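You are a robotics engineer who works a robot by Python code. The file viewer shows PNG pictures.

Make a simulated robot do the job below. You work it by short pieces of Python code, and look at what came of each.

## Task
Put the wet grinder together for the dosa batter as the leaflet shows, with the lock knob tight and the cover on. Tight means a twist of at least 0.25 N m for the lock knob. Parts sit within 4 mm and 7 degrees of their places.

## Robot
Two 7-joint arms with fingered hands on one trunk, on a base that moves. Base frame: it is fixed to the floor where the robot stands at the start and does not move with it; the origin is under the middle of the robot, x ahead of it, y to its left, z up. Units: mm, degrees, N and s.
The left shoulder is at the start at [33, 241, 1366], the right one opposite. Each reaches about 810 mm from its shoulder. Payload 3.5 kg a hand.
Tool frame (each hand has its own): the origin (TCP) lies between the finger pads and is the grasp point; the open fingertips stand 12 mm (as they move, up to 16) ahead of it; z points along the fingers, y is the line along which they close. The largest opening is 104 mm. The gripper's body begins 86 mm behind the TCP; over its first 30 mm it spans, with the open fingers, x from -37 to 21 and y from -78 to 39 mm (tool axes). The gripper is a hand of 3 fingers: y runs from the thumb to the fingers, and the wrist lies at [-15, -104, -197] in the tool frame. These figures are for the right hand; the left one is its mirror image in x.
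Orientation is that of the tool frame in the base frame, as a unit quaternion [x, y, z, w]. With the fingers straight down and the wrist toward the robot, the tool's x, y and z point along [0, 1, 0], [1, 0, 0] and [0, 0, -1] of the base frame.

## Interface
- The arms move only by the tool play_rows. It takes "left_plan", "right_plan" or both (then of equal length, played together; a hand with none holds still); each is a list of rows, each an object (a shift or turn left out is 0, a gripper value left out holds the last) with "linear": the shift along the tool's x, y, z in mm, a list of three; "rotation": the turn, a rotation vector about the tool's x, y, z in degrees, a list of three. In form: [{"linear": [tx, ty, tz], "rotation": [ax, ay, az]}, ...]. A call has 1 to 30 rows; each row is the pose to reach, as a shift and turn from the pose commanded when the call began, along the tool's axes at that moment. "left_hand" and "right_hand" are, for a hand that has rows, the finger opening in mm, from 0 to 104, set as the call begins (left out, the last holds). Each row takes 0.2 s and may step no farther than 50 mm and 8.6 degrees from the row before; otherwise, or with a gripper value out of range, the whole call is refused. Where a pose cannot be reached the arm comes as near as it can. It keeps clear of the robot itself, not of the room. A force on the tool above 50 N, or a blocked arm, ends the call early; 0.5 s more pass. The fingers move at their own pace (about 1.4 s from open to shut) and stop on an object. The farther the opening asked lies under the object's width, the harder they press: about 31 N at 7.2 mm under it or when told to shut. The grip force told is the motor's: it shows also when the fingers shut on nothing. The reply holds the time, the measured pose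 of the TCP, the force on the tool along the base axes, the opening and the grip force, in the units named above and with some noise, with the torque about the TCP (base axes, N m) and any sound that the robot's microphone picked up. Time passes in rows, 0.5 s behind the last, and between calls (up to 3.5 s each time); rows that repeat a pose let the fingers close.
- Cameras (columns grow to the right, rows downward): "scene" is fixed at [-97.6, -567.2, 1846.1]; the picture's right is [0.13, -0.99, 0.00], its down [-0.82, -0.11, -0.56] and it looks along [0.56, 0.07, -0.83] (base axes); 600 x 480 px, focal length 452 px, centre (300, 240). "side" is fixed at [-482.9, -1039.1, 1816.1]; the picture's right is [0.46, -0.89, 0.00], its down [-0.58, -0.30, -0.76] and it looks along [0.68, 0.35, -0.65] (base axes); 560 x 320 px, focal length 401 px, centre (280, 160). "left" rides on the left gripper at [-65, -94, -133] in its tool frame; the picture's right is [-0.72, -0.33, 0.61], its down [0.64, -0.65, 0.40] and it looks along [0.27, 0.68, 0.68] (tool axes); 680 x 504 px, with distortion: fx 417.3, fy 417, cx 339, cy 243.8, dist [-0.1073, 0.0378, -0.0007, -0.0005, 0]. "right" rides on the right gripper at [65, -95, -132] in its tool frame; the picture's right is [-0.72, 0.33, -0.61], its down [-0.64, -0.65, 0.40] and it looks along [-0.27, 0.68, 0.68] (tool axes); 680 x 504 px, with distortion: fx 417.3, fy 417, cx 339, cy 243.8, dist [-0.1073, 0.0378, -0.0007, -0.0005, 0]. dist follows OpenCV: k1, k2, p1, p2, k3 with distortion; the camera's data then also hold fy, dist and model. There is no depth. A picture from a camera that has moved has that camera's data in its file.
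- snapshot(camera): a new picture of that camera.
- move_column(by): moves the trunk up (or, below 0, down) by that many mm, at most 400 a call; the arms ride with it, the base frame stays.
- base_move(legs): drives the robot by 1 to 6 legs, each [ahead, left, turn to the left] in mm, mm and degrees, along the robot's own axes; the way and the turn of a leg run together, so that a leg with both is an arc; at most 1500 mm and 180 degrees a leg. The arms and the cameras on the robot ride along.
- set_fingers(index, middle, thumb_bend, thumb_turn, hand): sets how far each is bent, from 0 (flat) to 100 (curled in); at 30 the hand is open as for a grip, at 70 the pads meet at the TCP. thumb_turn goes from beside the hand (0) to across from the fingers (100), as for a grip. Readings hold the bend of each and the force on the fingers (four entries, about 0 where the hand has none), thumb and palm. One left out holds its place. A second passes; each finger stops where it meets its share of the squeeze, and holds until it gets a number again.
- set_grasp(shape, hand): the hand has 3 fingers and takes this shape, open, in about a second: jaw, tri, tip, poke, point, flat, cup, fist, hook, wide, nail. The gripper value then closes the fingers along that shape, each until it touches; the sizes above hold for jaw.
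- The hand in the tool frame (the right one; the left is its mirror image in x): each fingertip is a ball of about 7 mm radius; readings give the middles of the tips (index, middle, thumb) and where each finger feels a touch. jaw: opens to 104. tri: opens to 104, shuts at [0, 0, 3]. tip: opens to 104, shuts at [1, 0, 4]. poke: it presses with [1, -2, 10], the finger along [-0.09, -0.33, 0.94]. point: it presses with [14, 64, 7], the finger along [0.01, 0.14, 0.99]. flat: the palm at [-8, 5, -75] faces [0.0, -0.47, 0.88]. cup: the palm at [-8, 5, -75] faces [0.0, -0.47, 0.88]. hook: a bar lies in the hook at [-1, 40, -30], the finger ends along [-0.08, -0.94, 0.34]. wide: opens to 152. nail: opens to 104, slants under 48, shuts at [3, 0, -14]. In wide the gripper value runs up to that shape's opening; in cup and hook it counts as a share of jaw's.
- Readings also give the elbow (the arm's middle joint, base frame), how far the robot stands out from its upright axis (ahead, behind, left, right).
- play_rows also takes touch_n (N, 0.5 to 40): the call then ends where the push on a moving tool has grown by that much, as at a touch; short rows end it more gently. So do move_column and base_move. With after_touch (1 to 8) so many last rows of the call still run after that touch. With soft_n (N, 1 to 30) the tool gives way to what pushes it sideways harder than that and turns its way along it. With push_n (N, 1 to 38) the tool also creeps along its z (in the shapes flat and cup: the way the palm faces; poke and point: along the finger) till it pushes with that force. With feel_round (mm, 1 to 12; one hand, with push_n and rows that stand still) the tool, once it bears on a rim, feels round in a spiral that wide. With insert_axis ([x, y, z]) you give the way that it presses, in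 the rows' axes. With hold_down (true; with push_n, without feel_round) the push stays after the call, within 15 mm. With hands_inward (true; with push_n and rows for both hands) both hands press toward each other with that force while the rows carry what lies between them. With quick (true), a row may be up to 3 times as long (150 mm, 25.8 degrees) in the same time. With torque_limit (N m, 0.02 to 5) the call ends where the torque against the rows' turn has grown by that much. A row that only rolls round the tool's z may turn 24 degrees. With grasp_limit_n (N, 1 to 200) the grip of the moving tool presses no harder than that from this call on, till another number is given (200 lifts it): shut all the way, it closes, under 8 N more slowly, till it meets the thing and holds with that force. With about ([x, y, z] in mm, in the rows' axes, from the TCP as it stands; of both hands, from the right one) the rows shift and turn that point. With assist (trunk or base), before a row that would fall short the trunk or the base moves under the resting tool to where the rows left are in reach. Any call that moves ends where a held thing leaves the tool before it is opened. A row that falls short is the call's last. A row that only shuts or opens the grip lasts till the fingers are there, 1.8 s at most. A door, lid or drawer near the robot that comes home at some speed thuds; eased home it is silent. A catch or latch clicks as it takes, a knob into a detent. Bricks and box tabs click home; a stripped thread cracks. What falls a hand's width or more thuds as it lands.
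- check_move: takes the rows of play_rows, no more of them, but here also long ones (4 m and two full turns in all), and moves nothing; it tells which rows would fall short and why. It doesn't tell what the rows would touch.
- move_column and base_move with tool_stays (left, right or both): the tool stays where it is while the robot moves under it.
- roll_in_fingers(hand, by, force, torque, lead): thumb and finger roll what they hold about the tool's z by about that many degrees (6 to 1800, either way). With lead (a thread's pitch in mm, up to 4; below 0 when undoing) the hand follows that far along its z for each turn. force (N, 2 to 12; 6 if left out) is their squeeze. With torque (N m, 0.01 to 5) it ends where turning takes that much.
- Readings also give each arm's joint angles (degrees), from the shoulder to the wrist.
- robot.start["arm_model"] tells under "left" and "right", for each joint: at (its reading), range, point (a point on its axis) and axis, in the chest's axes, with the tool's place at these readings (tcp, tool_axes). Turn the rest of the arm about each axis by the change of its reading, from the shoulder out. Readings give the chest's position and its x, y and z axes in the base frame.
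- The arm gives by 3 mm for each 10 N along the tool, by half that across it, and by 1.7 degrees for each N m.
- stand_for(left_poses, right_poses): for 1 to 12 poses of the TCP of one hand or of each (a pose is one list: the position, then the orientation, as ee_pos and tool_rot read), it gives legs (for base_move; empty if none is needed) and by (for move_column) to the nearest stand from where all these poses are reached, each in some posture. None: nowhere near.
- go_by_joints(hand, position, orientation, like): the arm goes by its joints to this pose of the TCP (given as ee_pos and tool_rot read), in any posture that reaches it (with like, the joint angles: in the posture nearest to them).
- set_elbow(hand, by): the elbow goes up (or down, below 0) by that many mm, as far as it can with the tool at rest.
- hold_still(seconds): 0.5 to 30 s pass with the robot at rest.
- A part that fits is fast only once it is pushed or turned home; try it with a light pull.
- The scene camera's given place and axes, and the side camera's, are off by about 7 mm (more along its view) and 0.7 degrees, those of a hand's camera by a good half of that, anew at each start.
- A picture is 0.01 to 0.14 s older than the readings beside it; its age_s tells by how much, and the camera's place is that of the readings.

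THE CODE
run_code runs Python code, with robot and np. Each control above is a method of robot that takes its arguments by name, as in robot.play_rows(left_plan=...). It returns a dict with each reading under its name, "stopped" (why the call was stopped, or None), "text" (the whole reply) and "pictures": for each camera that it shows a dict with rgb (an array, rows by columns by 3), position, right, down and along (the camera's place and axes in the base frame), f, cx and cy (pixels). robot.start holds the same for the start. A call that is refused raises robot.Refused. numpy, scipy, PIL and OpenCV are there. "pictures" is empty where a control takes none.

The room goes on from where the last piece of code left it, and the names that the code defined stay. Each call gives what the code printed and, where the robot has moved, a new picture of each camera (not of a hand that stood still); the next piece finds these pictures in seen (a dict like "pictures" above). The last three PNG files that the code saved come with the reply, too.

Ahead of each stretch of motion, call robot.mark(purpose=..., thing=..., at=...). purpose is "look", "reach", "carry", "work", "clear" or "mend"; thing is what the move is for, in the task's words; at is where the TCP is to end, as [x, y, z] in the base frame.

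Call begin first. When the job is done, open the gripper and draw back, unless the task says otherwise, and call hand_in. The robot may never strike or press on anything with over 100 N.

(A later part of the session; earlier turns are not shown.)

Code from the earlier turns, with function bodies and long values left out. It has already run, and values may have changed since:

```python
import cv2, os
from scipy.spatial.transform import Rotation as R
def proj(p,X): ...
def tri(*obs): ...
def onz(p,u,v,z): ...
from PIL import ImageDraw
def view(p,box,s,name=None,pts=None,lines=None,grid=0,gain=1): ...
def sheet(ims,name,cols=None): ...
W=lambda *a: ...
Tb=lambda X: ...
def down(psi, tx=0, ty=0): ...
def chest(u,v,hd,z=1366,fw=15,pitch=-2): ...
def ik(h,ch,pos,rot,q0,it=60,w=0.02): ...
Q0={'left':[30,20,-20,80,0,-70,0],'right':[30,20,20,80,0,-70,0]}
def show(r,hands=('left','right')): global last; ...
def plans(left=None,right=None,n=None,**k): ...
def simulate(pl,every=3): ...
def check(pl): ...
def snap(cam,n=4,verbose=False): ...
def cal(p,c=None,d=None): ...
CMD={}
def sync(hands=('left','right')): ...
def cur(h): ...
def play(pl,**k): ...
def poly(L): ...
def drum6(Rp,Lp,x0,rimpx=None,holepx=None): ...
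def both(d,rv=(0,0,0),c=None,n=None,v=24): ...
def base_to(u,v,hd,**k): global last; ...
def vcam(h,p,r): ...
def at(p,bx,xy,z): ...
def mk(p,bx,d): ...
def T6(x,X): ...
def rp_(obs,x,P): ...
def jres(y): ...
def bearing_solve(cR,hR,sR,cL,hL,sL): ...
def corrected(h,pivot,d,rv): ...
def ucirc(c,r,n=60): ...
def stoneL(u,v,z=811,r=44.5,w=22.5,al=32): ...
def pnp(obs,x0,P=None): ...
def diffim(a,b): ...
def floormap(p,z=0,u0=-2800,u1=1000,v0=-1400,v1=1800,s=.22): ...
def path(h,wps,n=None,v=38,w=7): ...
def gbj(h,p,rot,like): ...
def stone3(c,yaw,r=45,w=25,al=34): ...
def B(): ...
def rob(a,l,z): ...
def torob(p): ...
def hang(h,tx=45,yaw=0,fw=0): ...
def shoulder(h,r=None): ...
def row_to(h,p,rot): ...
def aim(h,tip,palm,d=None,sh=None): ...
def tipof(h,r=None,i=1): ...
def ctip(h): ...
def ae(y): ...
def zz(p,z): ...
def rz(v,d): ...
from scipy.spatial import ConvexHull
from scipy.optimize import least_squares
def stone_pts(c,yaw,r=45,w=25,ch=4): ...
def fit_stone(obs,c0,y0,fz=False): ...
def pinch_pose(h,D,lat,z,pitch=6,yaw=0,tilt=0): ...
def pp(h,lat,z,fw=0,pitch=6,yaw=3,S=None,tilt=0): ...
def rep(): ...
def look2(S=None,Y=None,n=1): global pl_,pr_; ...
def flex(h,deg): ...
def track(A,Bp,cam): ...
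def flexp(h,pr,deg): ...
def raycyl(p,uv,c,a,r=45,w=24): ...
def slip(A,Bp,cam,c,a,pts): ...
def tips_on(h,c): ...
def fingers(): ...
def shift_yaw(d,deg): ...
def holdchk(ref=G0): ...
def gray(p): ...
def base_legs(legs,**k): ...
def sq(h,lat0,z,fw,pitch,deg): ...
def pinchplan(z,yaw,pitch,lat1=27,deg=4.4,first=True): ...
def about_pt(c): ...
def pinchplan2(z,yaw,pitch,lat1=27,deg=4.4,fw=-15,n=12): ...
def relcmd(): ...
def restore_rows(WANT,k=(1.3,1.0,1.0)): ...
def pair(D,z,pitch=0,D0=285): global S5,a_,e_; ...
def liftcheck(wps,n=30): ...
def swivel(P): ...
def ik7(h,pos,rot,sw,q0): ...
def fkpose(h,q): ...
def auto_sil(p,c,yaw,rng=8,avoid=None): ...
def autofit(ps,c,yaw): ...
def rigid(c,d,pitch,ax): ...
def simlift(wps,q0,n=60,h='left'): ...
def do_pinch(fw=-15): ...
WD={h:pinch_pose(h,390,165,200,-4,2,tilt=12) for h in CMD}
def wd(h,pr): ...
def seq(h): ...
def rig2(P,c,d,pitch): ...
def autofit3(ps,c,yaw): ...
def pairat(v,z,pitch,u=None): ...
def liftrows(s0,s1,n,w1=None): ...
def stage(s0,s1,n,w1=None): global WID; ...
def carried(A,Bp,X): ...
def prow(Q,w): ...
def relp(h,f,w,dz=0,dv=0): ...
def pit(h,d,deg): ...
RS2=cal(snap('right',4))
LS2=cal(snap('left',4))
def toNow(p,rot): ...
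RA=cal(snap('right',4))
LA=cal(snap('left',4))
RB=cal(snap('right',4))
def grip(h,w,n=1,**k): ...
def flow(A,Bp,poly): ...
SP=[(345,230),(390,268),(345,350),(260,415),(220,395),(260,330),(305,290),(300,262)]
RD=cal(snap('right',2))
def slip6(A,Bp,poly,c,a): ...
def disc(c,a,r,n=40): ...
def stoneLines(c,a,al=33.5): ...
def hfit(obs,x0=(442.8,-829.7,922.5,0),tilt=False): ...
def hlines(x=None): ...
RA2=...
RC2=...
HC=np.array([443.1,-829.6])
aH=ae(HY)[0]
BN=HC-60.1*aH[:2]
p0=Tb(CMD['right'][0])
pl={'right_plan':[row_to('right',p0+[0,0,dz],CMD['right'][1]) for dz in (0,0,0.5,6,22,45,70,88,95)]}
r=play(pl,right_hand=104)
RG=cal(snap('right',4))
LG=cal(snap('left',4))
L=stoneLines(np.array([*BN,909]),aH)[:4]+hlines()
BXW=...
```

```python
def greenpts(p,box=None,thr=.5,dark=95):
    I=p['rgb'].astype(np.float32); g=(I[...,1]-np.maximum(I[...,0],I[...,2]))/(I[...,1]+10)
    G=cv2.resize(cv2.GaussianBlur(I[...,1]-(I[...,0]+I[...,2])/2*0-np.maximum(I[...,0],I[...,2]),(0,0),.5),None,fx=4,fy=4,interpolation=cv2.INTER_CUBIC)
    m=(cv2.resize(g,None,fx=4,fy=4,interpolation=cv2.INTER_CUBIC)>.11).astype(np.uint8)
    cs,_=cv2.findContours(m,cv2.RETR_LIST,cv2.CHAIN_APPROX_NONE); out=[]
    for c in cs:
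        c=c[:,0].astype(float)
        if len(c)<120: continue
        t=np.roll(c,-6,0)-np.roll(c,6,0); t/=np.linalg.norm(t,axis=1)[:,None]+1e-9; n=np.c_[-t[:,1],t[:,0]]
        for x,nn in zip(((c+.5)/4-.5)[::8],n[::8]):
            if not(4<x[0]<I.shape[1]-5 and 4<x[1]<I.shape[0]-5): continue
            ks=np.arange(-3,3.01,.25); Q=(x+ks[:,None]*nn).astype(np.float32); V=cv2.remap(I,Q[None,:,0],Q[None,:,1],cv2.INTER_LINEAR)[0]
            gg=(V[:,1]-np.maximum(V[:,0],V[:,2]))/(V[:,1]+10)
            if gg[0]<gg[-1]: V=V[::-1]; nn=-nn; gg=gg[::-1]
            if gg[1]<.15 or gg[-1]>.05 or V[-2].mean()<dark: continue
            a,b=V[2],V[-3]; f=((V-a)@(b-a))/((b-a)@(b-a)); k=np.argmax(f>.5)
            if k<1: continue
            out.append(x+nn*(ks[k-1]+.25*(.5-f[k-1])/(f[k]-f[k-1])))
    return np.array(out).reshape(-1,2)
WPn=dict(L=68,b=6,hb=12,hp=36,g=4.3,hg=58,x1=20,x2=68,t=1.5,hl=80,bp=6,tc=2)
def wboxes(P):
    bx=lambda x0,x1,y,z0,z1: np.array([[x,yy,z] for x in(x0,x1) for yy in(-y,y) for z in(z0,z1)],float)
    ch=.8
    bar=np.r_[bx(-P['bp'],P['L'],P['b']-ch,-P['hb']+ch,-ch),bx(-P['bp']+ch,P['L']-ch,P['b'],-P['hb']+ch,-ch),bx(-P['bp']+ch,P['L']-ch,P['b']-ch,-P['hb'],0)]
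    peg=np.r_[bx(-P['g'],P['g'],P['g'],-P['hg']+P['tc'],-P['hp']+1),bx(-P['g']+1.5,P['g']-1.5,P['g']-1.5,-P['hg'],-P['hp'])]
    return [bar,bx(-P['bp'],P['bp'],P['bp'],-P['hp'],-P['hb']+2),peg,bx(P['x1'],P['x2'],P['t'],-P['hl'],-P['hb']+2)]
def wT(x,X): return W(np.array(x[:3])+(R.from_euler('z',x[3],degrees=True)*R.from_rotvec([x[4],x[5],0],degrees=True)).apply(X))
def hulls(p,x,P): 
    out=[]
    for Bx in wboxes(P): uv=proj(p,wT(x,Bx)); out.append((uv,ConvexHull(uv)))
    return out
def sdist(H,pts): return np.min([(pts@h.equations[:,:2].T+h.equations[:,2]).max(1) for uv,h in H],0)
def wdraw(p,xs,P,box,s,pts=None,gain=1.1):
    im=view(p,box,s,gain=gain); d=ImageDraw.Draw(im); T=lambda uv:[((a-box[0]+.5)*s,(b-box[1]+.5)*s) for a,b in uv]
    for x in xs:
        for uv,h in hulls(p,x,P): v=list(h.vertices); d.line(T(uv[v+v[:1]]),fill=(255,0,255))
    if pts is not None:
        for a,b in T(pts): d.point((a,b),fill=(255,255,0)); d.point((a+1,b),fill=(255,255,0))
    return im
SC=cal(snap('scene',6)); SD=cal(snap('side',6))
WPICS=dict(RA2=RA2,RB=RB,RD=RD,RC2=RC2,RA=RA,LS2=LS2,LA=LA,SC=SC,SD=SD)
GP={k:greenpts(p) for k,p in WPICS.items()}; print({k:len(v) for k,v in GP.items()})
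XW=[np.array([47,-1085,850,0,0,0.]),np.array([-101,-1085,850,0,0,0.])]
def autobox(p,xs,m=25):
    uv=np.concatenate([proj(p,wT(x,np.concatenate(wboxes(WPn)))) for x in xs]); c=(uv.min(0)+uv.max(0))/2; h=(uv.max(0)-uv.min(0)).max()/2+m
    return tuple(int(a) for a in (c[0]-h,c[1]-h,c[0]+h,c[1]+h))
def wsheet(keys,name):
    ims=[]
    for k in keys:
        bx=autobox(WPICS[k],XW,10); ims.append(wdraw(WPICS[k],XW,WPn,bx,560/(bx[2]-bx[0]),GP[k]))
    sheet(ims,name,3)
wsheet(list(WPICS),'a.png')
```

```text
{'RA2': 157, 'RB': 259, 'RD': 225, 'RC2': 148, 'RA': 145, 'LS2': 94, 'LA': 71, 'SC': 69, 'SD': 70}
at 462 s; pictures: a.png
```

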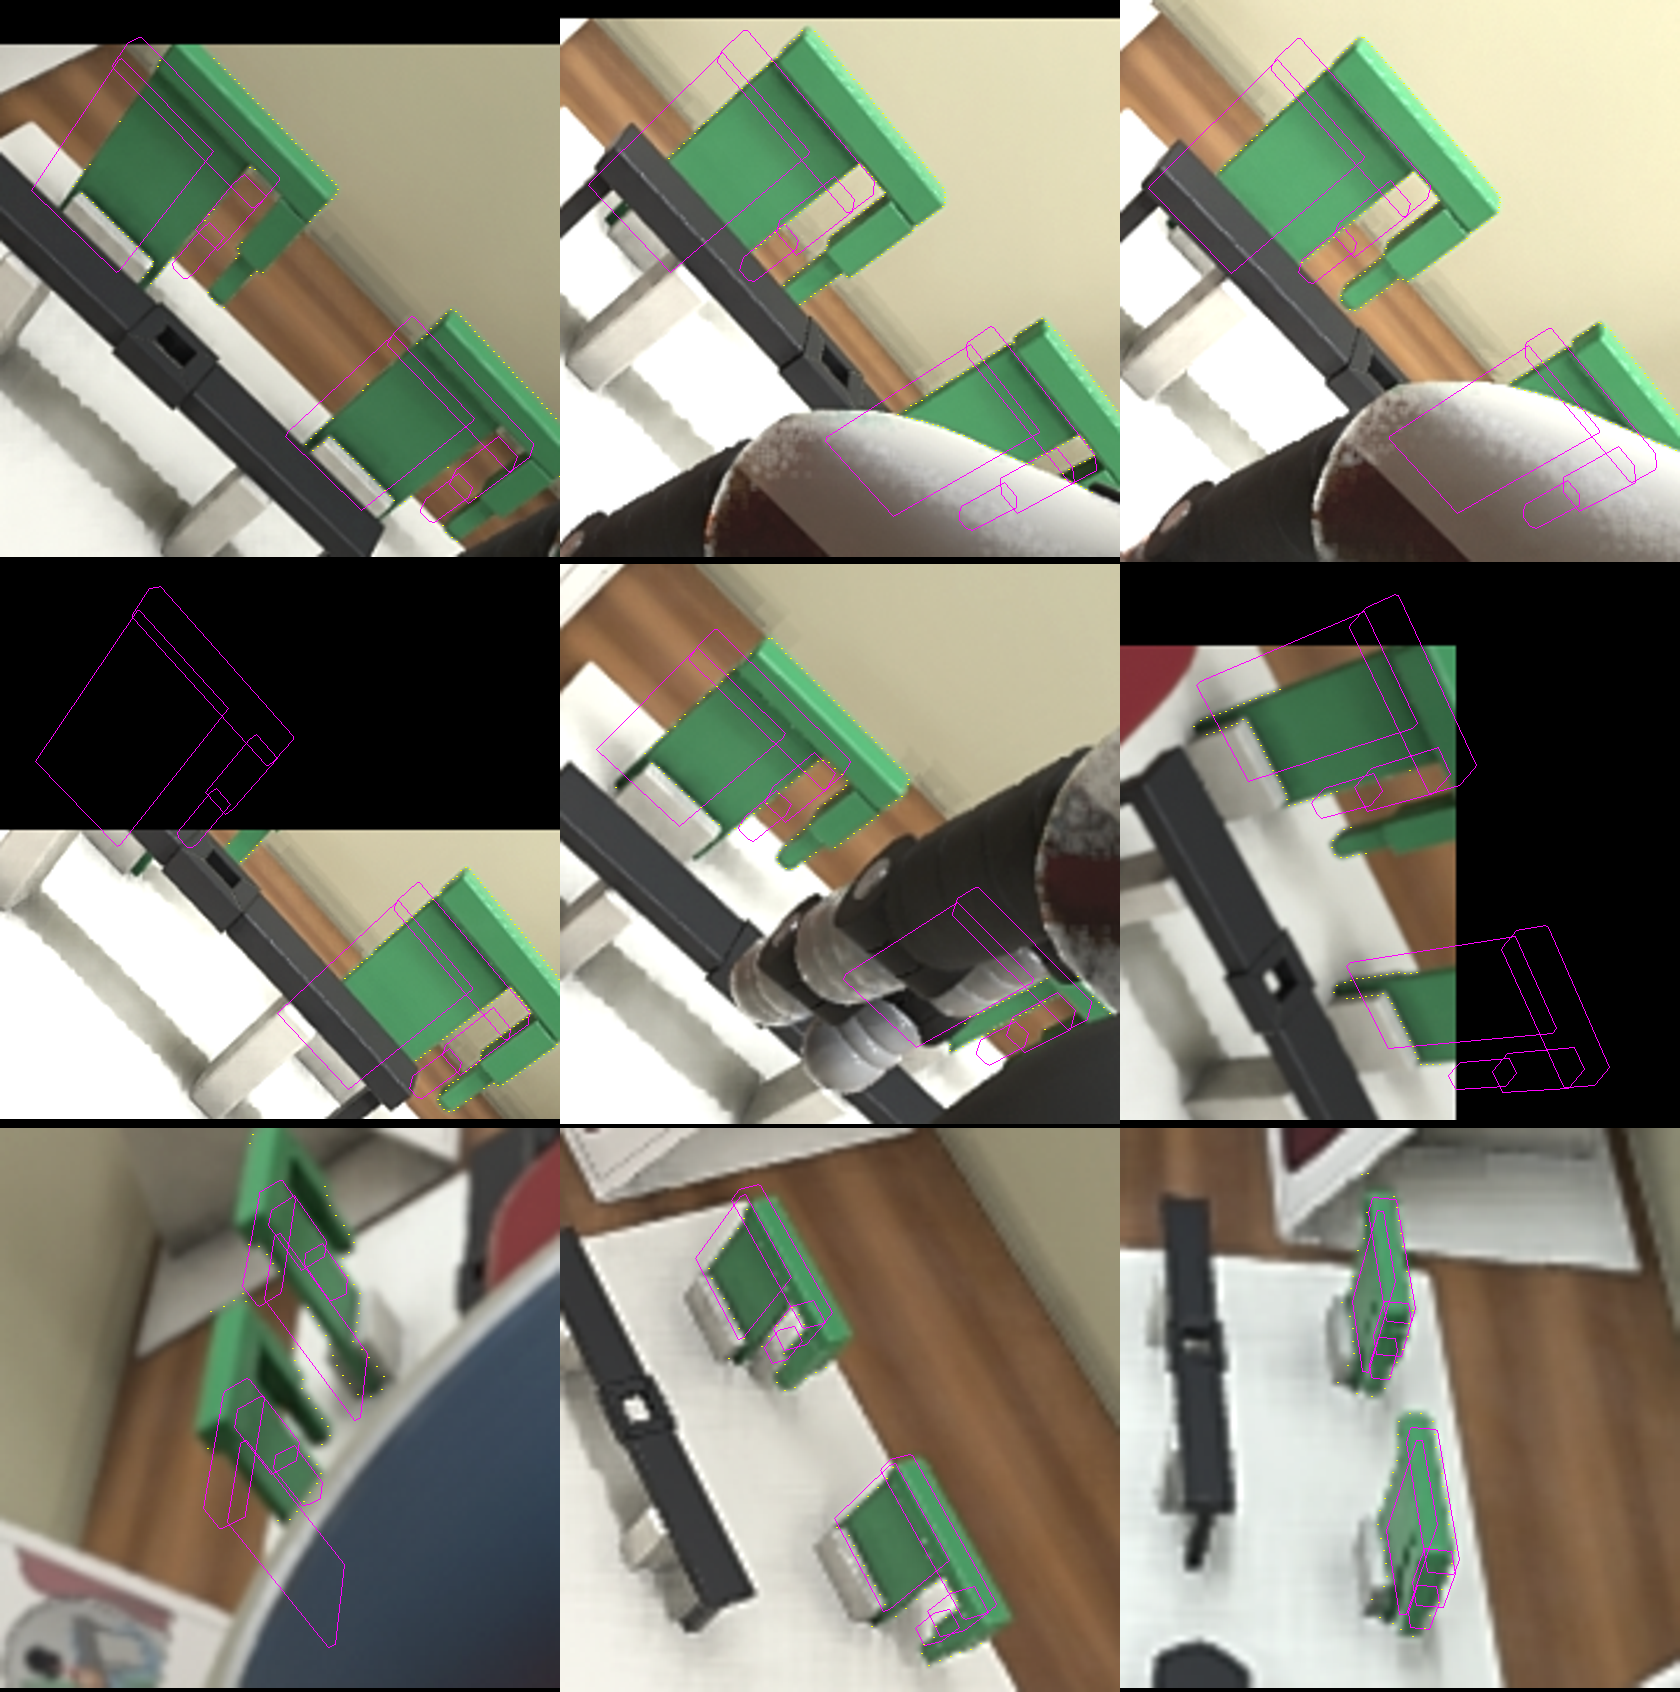

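```python
def shiftcam(p,d):
    q=dict(p); A=np.c_[p['right'],p['down'],p['along']]; q['position']=p['position']+d[:3]; Bm=R.from_rotvec(d[3:],degrees=True).as_matrix()@A; q['right'],q['down'],q['along']=Bm.T; return q
def wfit(keys,free,fs,xs=None,camfree=True):
    global XW,WPn,WD
    def unpack(z):
        xs=[z[:6],z[6:12]]; P=dict(WPn); P.update(zip(free,z[12:12+len(free)])); D=z[12+len(free):].reshape(-1,6); return xs,P,D
    def res(z):
        xs,P,D=unpack(z); out=[]
        for k,d in zip(keys,D):
            p=shiftcam(WPICS[k],d); H=hulls(p,xs[0],P)+hulls(p,xs[1],P); r_=sdist(H,GP[k]); out.append(np.sign(r_)*fs*np.sqrt(np.log1p((r_/fs)**2))*.7)
            out.append(d/([.6,.6,.6,.12,.12,.12] if camfree else 1e-3))
        out.append([xs[0][4]/3,xs[0][5]/1,xs[1][4]/3,xs[1][5]/1,(xs[0][2]-xs[1][2])/.3])
        return np.concatenate(out)
    z0=np.r_[XW[0],XW[1],[WPn[k] for k in free],np.zeros(6*len(keys))]
    s=least_squares(res,z0,diff_step=None,x_scale='jac',max_nfev=25); XW,WPn,WD=unpack(s.x); WD=dict(zip(keys,WD))
    print(np.round(XW,1).tolist(),{k:round(float(v),1) for k,v in WPn.items()},round(s.cost,1))
XW=[np.array([31,-1085,862,0,0,0.]),np.array([-117,-1085,862,0,0,0.])]; WPn.update(L=75,x2=74,x1=22,hl=92,hp=38,hg=62)
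keys=list(WPICS)
wfit(keys,[],6,camfree=False); wfit(keys,['L','hp','hg','x1','x2','hb'],3,camfree=False); wfit(keys,['L','hp','hg','x1','x2','hb','b','g','t','bp'],1)
def wsheet(keys,name):
    ims=[]
    for k in keys:
        bx=autobox(WPICS[k],XW,10); ims.append(wdraw(shiftcam(WPICS[k],WD[k]),XW,WPn,bx,560/(bx[2]-bx[0]),GP[k]))
    sheet(ims,name,3)
wsheet(keys,'a.png')
```

```text
[[28.5, -1074.7, 867.2, -3.3, -5.8, -0.9], [-113.9, -1081.8, 867.1, 5.2, -3.1, -1.1]] {'L': 75.0, 'b': 6.0, 'hb': 12.0, 'hp': 38.0, 'g': 4.3, 'hg': 62.0, 'x1': 22.0, 'x2': 74.0, 't': 1.5, 'hl': 92.0, 'bp': 6.0, 'tc': 2.0} 2027.6
[[29.3, -1074.7, 868.7, -1.1, -6.2, 0.4], [-111.9, -1076.9, 868.7, 0.2, -3.1, 0.4]] {'L': 72.1, 'b': 6.0, 'hb': 13.5, 'hp': 44.4, 'g': 4.3, 'hg': 72.5, 'x1': 24.3, 'x2': 71.9, 't': 1.5, 'hl': 92.0, 'bp': 6.0, 'tc': 2.0} 838.5
[[29.3, -1077.2, 868.4, -0.3, -1.2, 0.1], [-111.3, -1076.9, 868.3, -0.6, -1.5, 0.2]] {'L': 71.3, 'b': 6.3, 'hb': 13.7, 'hp': 42.9, 'g': 4.3, 'hg': 69.6, 'x1': 23.5, 'x2': 71.6, 't': 0.7, 'hl': 92.0, 'bp': 6.8, 'tc': 2.0} 198.5
at 462 s; pictures: a.png
```

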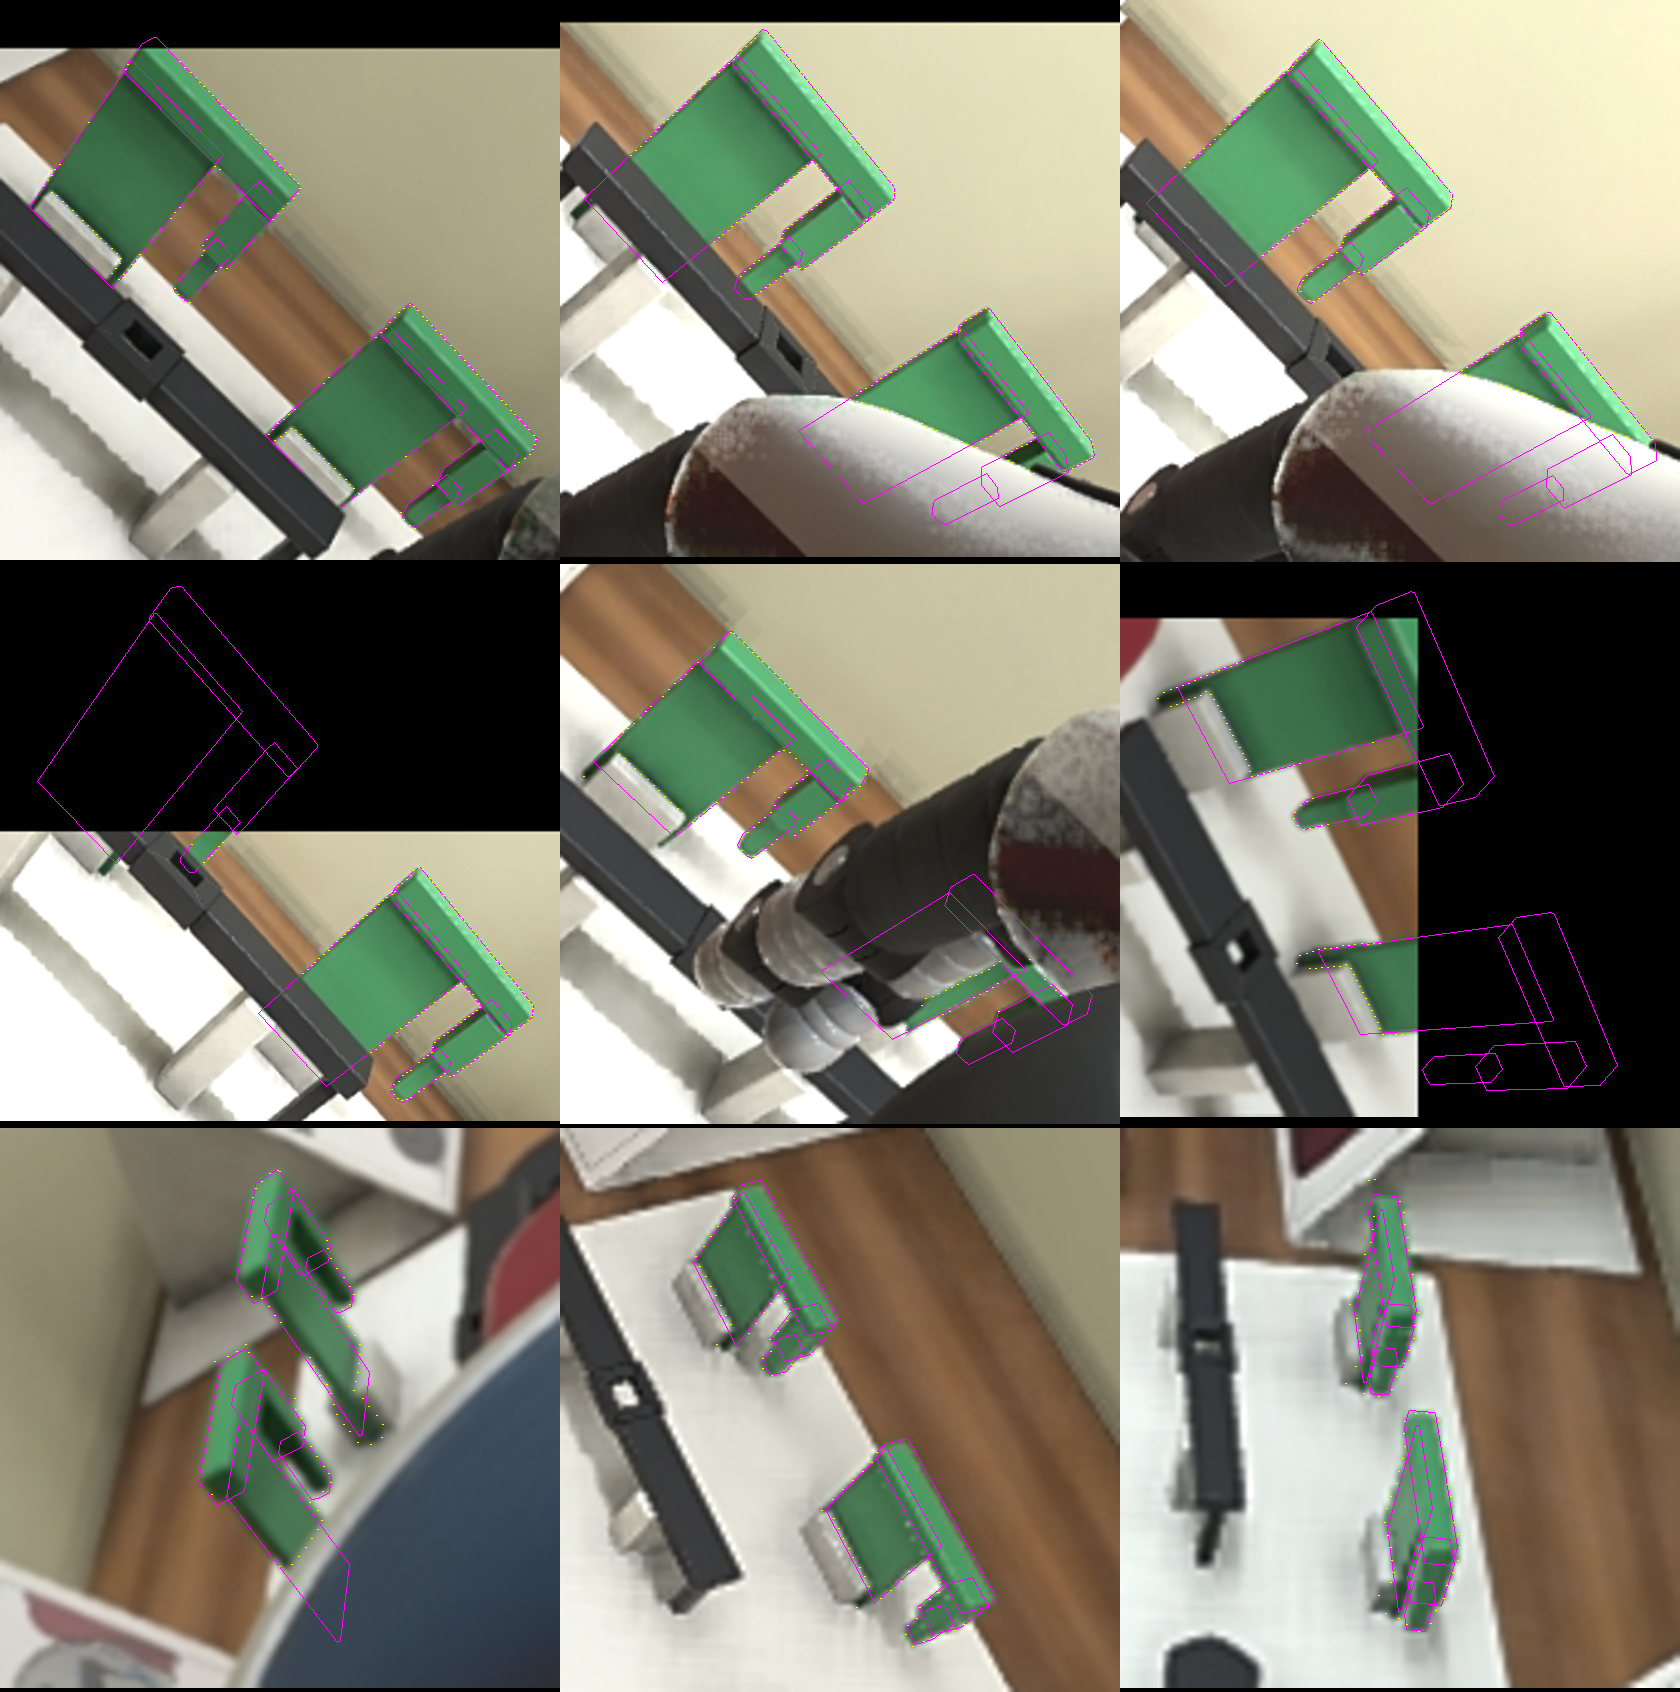

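```python
print('legs', Tb(onz(SC,288,262,0)).round(), Tb(onz(SC,350,462,700)).round(), Tb(onz(LS2,335,243,0)).round(),Tb(onz(LS2,500,415,0)).round(), Tb(onz(RS2,225,353,0)).round())
def chz(u,v,hd,z):
    k=max(0,1330-z); return chest(u,v,hd,z,10+k*.37,2+k*.062)
def evalstand(ch,tg):
    ms=[];es=[];qs=[]; q={h:Q0[h] for h in Q0}
    for h,p,rot in tg:
        q[h],e,m,P=ik(h,ch,W(p),rot,q[h],it=30); ms.append(m); es.append(e); qs.append(q[h])
    return (round(min(ms),1) if max(es)<1 else -round(max(es))),np.round(ms).tolist(),qs
GX=22
pick=[('left',(29.3+GX,-1077,864),down(-90)),('left',(29.3+GX,-1077,930),down(-90)),('right',(-111.3+GX,-1077,864),down(-90)),('right',(-111.3+GX,-1077,930),down(-90))]
out=[]
for u in (0,50,100):
  for v in (-380,-410):
    for hd in (-100,-90):
      for z in (1266,1226,1186):
        s,ms,qs=evalstand(chz(u,v,hd,z),pick); out.append((s,u,v,hd,z,ms))
out.sort(reverse=True)
for o in out[:12]: print(o)
sheet([view(LS2,(280,200,600,504),2,gain=1.3),view(SD,(150,220,330,320),4)],'a.png')
```

```text
legs [ 839. -724.    0.] [-154. -648.  700.] [-100. -717.   -0.] [-1063.  -715.     0.] [ 867. -727.    0.]
(np.float64(20.9), 0, -410, -90, 1186, [21.0, 26.0, 21.0, 28.0])
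(np.float64(20.0), 100, -410, -100, 1186, [20.0, 26.0, 20.0, 26.0])
(np.float64(18.5), 0, -410, -90, 1226, [19.0, 24.0, 20.0, 26.0])
(np.float64(17.8), 0, -380, -90, 1186, [18.0, 23.0, 19.0, 25.0])
(np.float64(17.0), 100, -410, -100, 1226, [18.0, 24.0, 17.0, 23.0])
(np.float64(16.1), 50, -410, -100, 1186, [25.0, 25.0, 16.0, 22.0])
(np.float64(15.6), 100, -380, -100, 1186, [18.0, 23.0, 16.0, 21.0])
(np.float64(15.4), 50, -410, -90, 1186, [15.0, 21.0, 25.0, 29.0])
(np.float64(13.4), 0, -410, -90, 1266, [13.0, 20.0, 16.0, 23.0])
(np.float64(12.9), 0, -380, -90, 1226, [13.0, 19.0, 16.0, 22.0])
(np.float64(12.2), 50, -410, -100, 1226, [24.0, 29.0, 12.0, 19.0])
(np.float64(11.5), 50, -410, -90, 1226, [12.0, 18.0, 24.0, 30.0])
at 462 s; pictures: a.png
```

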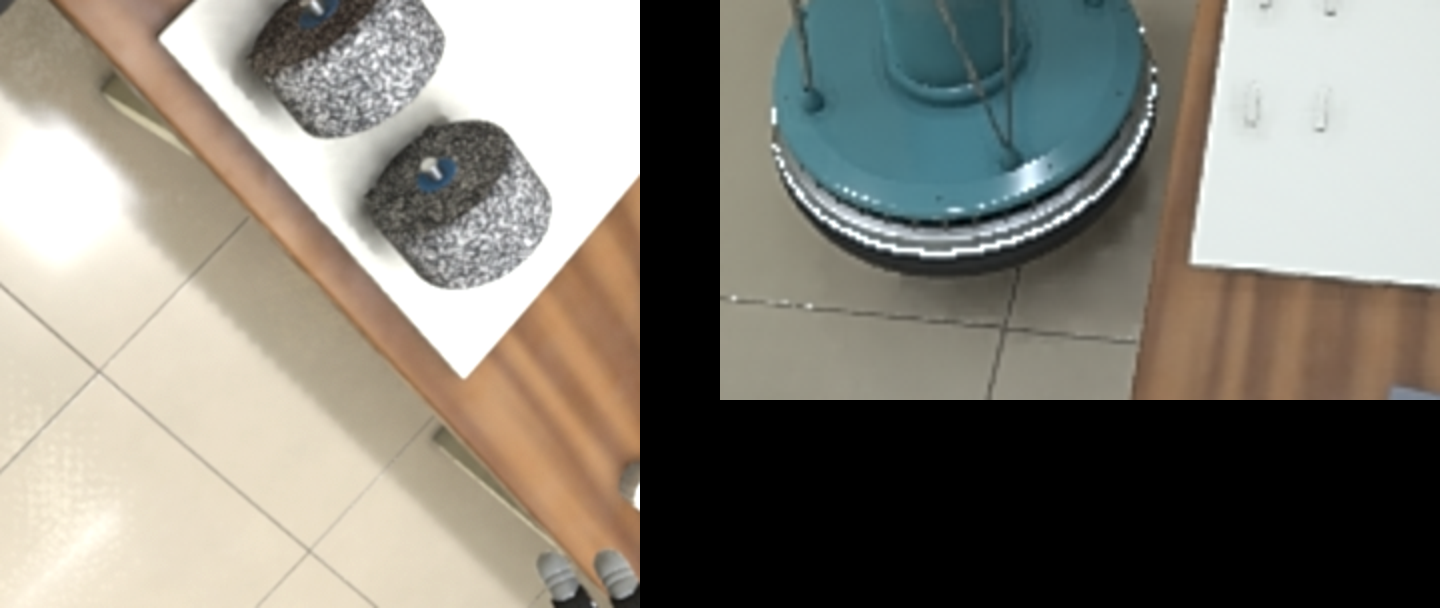

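```python
sockF=HC+41.3*np.array([aH[1],-aH[0]]); sockN=HC-41.3*np.array([aH[1],-aH[0]]); print(sockF,sockN)
placeW=[('left',(441,-893,1085),down(-182.5)),('left',(441,-893,961),down(-182.5)),('right',(446,-766,1085),down(-2.5)),('right',(446,-766,961),down(-2.5))]
rest=[('right',(60,-986.6,824),down(-90)),('right',(100,-950,1000),down(-90)),('right',(478,-830,1080),down(-92.5)),('right',(478,-830,975),down(-92.5)),('right',(108,-896,777),down(-70)),('right',(443,-830,1040),down(-70)),('right',(-144.6,-983,785),down(-100)),('left',(650,-890,1070),down(-148,-10))]
out=[]
for u in (200,240,280,320):
  for v in (-380,-410):
    for hd in (-100,-90,-80):
      for z in (1330,1290,1250):
        s,ms,qs=evalstand(chz(u,v,hd,z),placeW+rest); out.append((s,u,v,hd,z,ms))
out.sort(reverse=True)
for o in out[:12]: print(o)
```

```text
[ 441.3 -870.9] [ 444.9 -788.3]
(np.float64(16.8), 320, -410, -80, 1250, [24.0, 38.0, 28.0, 32.0, 50.0, 24.0, 17.0, 17.0, 40.0, 26.0, 47.0, 43.0])
(np.float64(16.3), 320, -380, -80, 1250, [23.0, 36.0, 28.0, 38.0, 58.0, 31.0, 16.0, 19.0, 46.0, 28.0, 49.0, 41.0])
(np.float64(11.3), 320, -380, -80, 1290, [24.0, 33.0, 28.0, 39.0, 64.0, 37.0, 11.0, 19.0, 51.0, 29.0, 39.0, 42.0])
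(np.float64(11.2), 280, -380, -80, 1250, [21.0, 34.0, 28.0, 34.0, 57.0, 31.0, 12.0, 11.0, 46.0, 27.0, 53.0, 38.0])
(np.float64(10.8), 280, -380, -80, 1290, [23.0, 35.0, 27.0, 32.0, 61.0, 34.0, 11.0, 11.0, 53.0, 26.0, 49.0, 39.0])
(np.float64(10.5), 320, -410, -80, 1290, [26.0, 39.0, 28.0, 39.0, 61.0, 29.0, 10.0, 18.0, 49.0, 26.0, 41.0, 44.0])
(np.float64(10.4), 280, -410, -80, 1290, [24.0, 37.0, 27.0, 33.0, 60.0, 30.0, 11.0, 10.0, 50.0, 26.0, 53.0, 41.0])
(np.float64(10.1), 280, -410, -80, 1250, [23.0, 36.0, 28.0, 34.0, 49.0, 24.0, 11.0, 10.0, 39.0, 25.0, 51.0, 40.0])
(np.float64(9.3), 280, -410, -80, 1330, [25.0, 37.0, 26.0, 31.0, 56.0, 35.0, 9.0, 10.0, 58.0, 25.0, 42.0, 41.0])
(np.float64(8.9), 280, -380, -80, 1330, [24.0, 29.0, 26.0, 30.0, 52.0, 37.0, 9.0, 9.0, 59.0, 25.0, 17.0, 39.0])
(np.float64(7.2), 320, -410, -90, 1290, [26.0, 40.0, 24.0, 29.0, 55.0, 37.0, 7.0, 7.0, 49.0, 22.0, 36.0, 49.0])
(np.float64(7.1), 320, -380, -90, 1250, [24.0, 38.0, 24.0, 29.0, 58.0, 36.0, 8.0, 7.0, 47.0, 22.0, 43.0, 45.0])
at 462 s; pictures: none, as the robot has not moved
```

```python
SA=(95,-405,-100)
for h in CMD:
    u,v,hd=B(); Rz=R.from_euler('z',SA[2]-hd,degrees=True); print(h,(Rz.apply(Tb(CMD[h][0])-[u,v,0])+[SA[0],SA[1],0]).round())
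print(evalstand(chz(*SA,1236),pick)[:2])
robot.mark(purpose='reach',thing='the two wipers',at=W(51,-1077,865).tolist())
r=robot.move_column(by=-130,tool_stays='both'); show(r); print(r['stands out'])
```

```text
left [  180. -1035.  1070.]
right [ -58. -893. 1028.]
(np.float64(14.1), [18.0, 23.0, 14.0, 21.0])
t 465.2 stopped: None | base [ 376.1 -316.5] -81.9 chest [ 382.1 -352.7 1237.9] pitch 5.9
  left [ 652.8 -888.4 1071.6] psi -147.8 lean [-8.4 -5.5] F [-0.8 -0.   0.5] M [-0.009, 0.004, 0.0] w 104.0 g 0.1
     q [ 69.  28. -29.  68.  79. -85. -44.] elbow [ 783. -573. 1132.] ff [0.0, 0.1, 0.0, 0.0, 0.0, 0.0]
  right [ 381.9 -827.7 1028.3] psi -92.3 lean [ 0.1 -0.1] F [-0.4  0.5 -0.6] M [0.015, -0.017, 0.0] w 97.5 g 0.2
     q [  58.   10.  -48.  108.   16. -115.   60.] elbow [ 150. -657. 1066.] ff [0.0, 0.0, 0.0, 0.0, 0.0, 0.1]
  >> stops so far: 2, the hardest at 54 N
[653.0, 240.0, 440.0, 339.0]
at 466 s; pictures: scene, side
```

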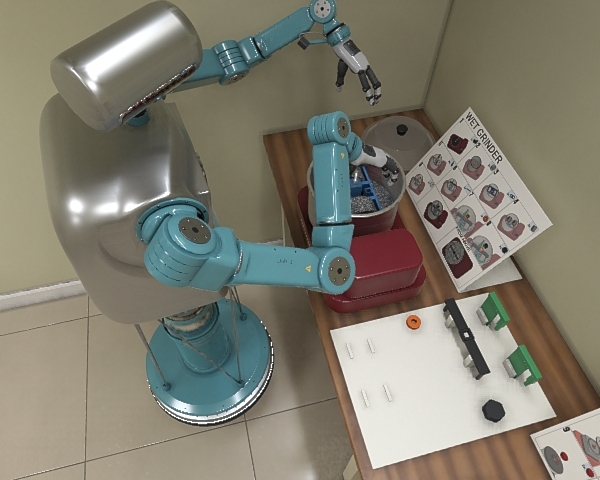

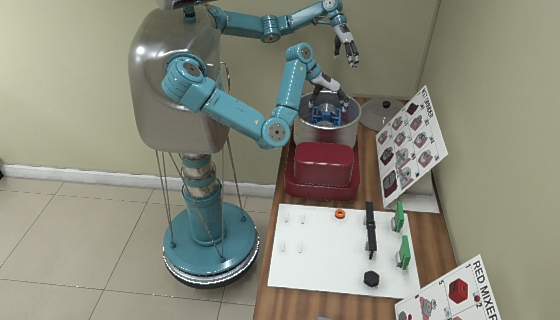

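```python
r=base_to(*SA); sync()
RW0=cal(snap('right',4)); LW0=cal(snap('left',4))
w={'left':[((110,-1050,1030),down(-120,-4)),((51.3,-1077,925),down(-90.3))],'right':[((-150,-960,1000),down(-97)),((-200,-1020,960),down(-90.6))]}
pl=plans(**w,v=36); print(len(pl['left_plan'])); check(pl); simulate(pl)
```

```text
t 469.9 stopped: None | base [  94.5 -404.7] -100.0 chest [  88.9 -439.6 1237.4] pitch 5.9
  left [  178.9 -1034.9  1069.2] psi -165.7 lean [-9.6 -2.7] F [-0.4 -0.4 -0.3] M [-0.004, -0.009, 0.03] w 104.0 g 0.1
     q [ 69.  28. -29.  68.  79. -85. -44.] elbow [ 404. -772. 1132.] ff [0.0, 0.0, 0.1, 0.0, 0.1, 0.0]
  right [ -60.9 -890.2 1027.6] psi -110.5 lean [ 0.1 -0.1] F [-0.5 -0.8 -0.2] M [0.004, 0.009, -0.02] w 97.5 g 0.1
     q [  58.   10.  -48.  108.   16. -115.   60.] elbow [-227. -659. 1067.] ff [0.1, 0.1, 0.0, 0.0, 0.1, 0.0]
  >> stops so far: 2, the hardest at 54 N
cmd left [  179.2 -1033.9  1070.2] -165.81 [-9.7, -2.61]
cmd right [ -59.4 -891.7 1028. ] -110.45 [0.03, -0.07]
13
every row is in reach
left fingertips at the last pose, as now bent (base frame): [[460.0, -1039.0, 922.0], [475.0, -1034.0, 921.0], [422.0, -927.0, 923.0]]
right fingertips at the last pose, as now bent (base frame): [[216.0, -1074.0, 957.0], [200.0, -1081.0, 956.0], [168.0, -966.0, 959.0]]
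left 13 rows
   2 [  161. -1036.  1066.] 0 39 [ 68.  31. -37.  78.  73. -76. -23.] elb [ 417. -769. 1131.]
   5 [  129. -1044.  1046.] 0 43 [ 69.  29. -46.  84.  55. -72.   8.] elb [ 402. -774. 1130.]
   8 [   93. -1056.  1009.] 0 40 [ 71.  20. -55.  78.  38. -75.  34.] elb [ 356. -783. 1128.]
   11 [   55. -1075.   933.] 0 29 [ 71.   6. -62.  55.  26. -71.  53.] elb [ 278. -779. 1122.]
   12 [   51. -1077.   925.] 0 27 [ 72.   4. -63.  51.  26. -70.  55.] elb [ 268. -778. 1124.]
right 13 rows
   2 [ -91. -912. 1022.] 0 12 [  66.   22.  -56.  105.   30. -103.   63.] elb [-285. -656. 1106.]
   5 [-134. -945. 1007.] 0 29 [ 71.  30. -62.  98.  39. -86.  56.] elb [-321. -646. 1134.]
   8 [-170. -981.  988.] 0 41 [ 74.  31. -65.  87.  44. -74.  45.] elb [-329. -644. 1143.]
   11 [ -198. -1017.   963.] 0 52 [ 74.  29. -66.  72.  49. -63.  32.] elb [-317. -653. 1143.]
   12 [ -200. -1020.   960.] 0 51 [ 74.  28. -66.  70.  49. -63.  31.] elb [-315. -655. 1143.]
at 477 s; pictures: scene, right, left, side
```

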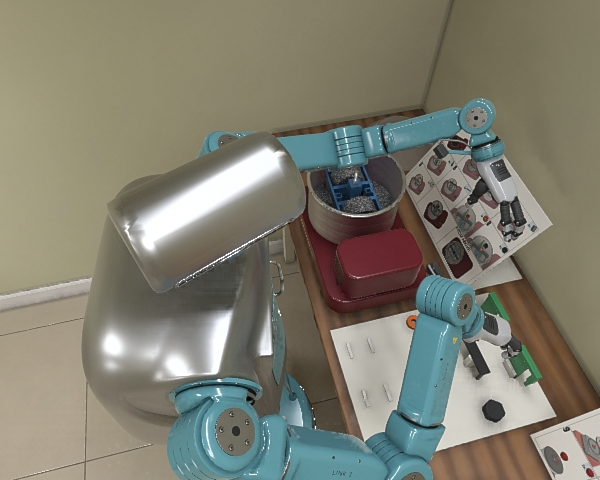

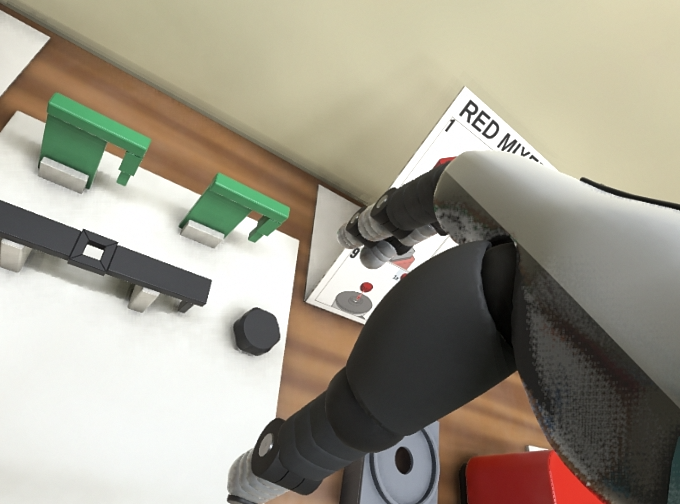

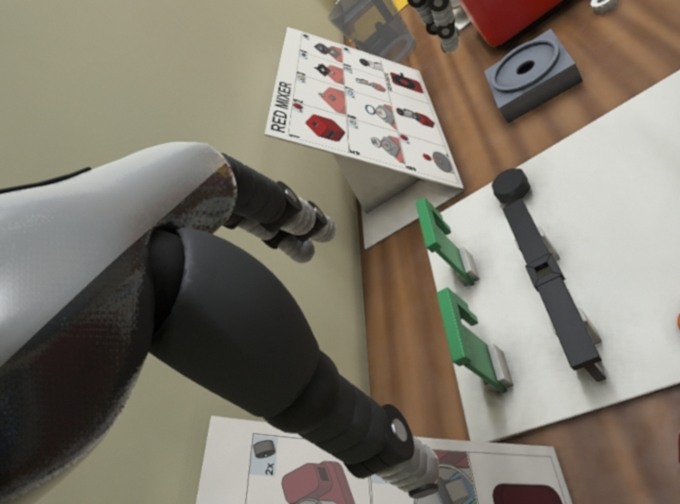

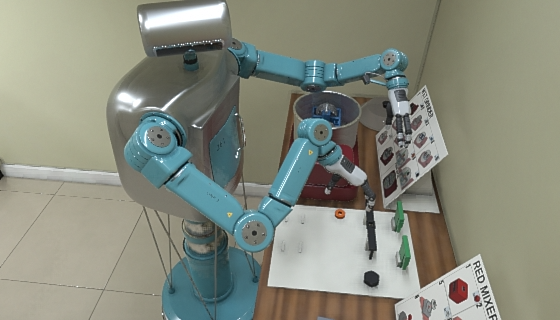

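```python
print(Tb(tri((RW0,306,301),(LW0,460,187))[0]),Tb(tri((RW0,465,87),(LW0,266,134))[0]))
WPICS.update(RW0=RW0,LW0=LW0); GP.update({k:greenpts(WPICS[k]) for k in('RW0','LW0')})
wfit(list(WPICS),['L','hp','hg','x1','x2','hb','b','g','t','bp'],1); print({k:v.round(2).tolist() for k,v in WD.items()})
wsheet(['RW0','LW0'],'a.png')
```

```text
[ -206.6 -1046.5   773.5] [ -210.1 -1195.4  1025.7]
[[29.3, -1076.9, 868.5, -0.6, -1.5, 0.1], [-111.3, -1076.9, 868.4, -0.6, -1.5, 0.3]] {'L': 71.1, 'b': 6.4, 'hb': 13.6, 'hp': 43.0, 'g': 4.4, 'hg': 69.6, 'x1': 23.6, 'x2': 71.6, 't': 1.1, 'hl': 92.0, 'bp': 6.8, 'tc': 2.0} 262.8
{'RA2': [0.09, -0.04, 0.13, -0.04, 0.0, 0.02], 'RB': [-0.27, 0.02, 0.12, -0.03, -0.01, -0.09], 'RD': [-0.07, 0.07, 0.11, -0.02, -0.01, -0.03], 'RC2': [0.18, 0.15, -0.12, 0.05, -0.01, 0.06], 'RA': [0.08, 0.1, 0.08, 0.01, -0.03, 0.01], 'LS2': [-0.13, -0.1, 0.22, -0.11, 0.04, -0.06], 'LA': [0.18, -0.06, -0.19, 0.06, -0.11, 0.08], 'SC': [-0.07, 0.03, -0.04, 0.04, 0.08, 0.0], 'SD': [-0.02, -0.04, -0.03, -0.04, 0.03, -0.02], 'RW0': [-0.19, -0.13, -0.24, -0.01, 0.14, 0.01], 'LW0': [0.22, -0.0, -0.04, 0.02, -0.1, 0.03]}
at 477 s; pictures: a.png
```

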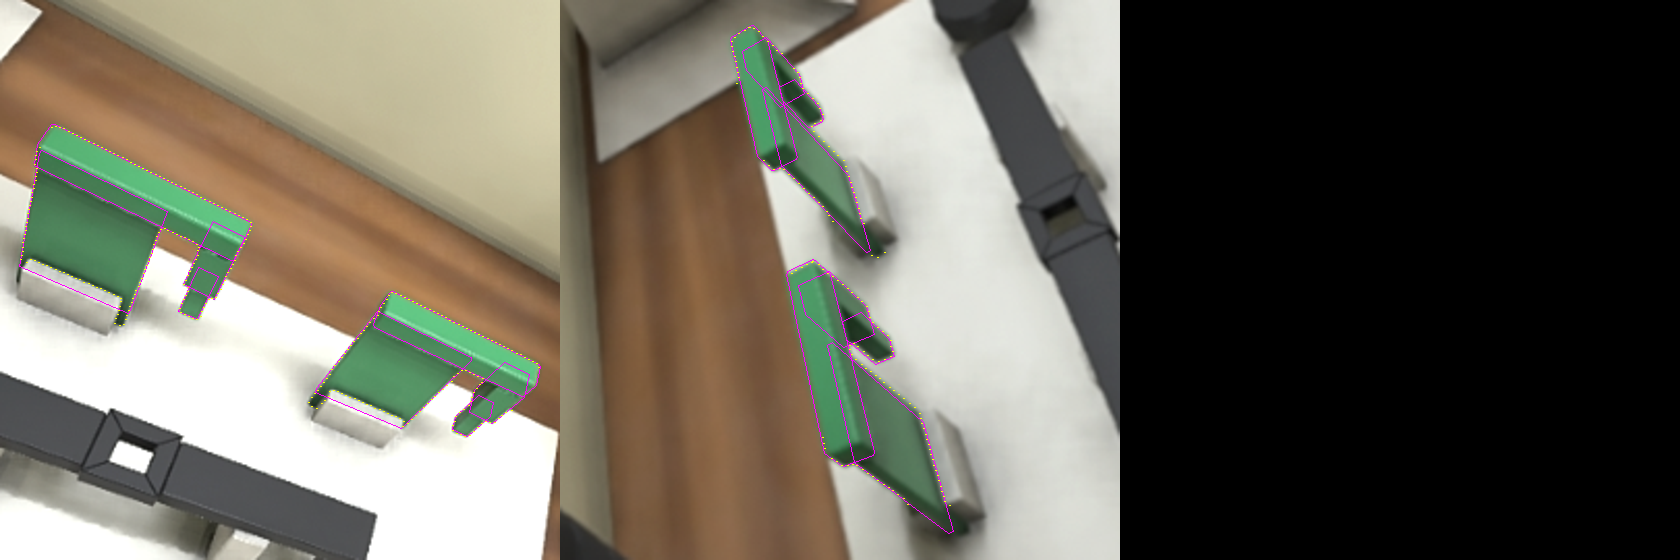

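```python
GX=23; GL=np.array([29.3+GX,-1077.3,865.]); GR=np.array([-111.3+GX,-1077.3,865.]); rw=down(-90.6)
robot.mark(purpose='reach',thing='first wiper',at=W(GL).tolist())
w={'left':[((105,-1050,1030),down(-120,-4)),(GL+[0,0,60],rw),(GL,rw)],'right':[((-115,-940,1005),down(-100)),((-140,-1000,975),rw)]}
pl=plans(**w,v=32); t=robot.check_move(**pl)['text']; print(len(pl['left_plan']),t.split('\n')[0])
if t.startswith('every'):
    r=play(pl,left_hand=44,right_hand=44)
    LW1=cal(snap('left',3)); RW1=cal(snap('right',3))
    sheet([wdraw(LW1,XW,WPn,(240,160,540,460),2.4,gain=1.4),wdraw(RW1,XW,WPn,(60,60,360,360),2.4)],'a.png'); print(r['left_fingertips'])
```

```text
16 every row is in reach
t 482.2 stopped: None | base [  94.2 -404.8] -100.0 chest [  88.7 -439.6 1237. ] pitch 6.0
  left [   52.3 -1077.2   865.2] psi -90.5 lean [-0.1  0.1] F [ 0.4 -0.5  0. ] M [-0.034, 0.024, 0.01] w 43.3 g 0.0
     q [ 64.  -2. -50.  42.  13. -62.  49.] elbow [ 241. -756. 1094.] ff [0.1, 0.1, 0.1, 0.0, 0.0, 0.1]
  right [-141.5 -999.1  973.6] psi -90.7 lean [-0.  -0.1] F [ 0.5 -0.2 -0.1] M [0.017, 0.015, 0.0] w 44.2 g 0.1
     q [ 62.  19. -46.  80.  32. -79.  30.] elbow [-276. -652. 1089.] ff [0.0, 0.1, 0.0, 0.0, 0.0, 0.0]
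  >> left joints allow a turn about the tool's z of: [50.0, -20.0]
  >> right joints allow a turn about the tool's z of: [80.0, -70.0]
  >> stops so far: 2, the hardest at 54 N
[[-5.9, 28.7, 4.7], [11.4, 29.1, 4.1], [0.5, -30.0, 3.2]]
at 482 s; pictures: scene, right, left, side, a.png
```

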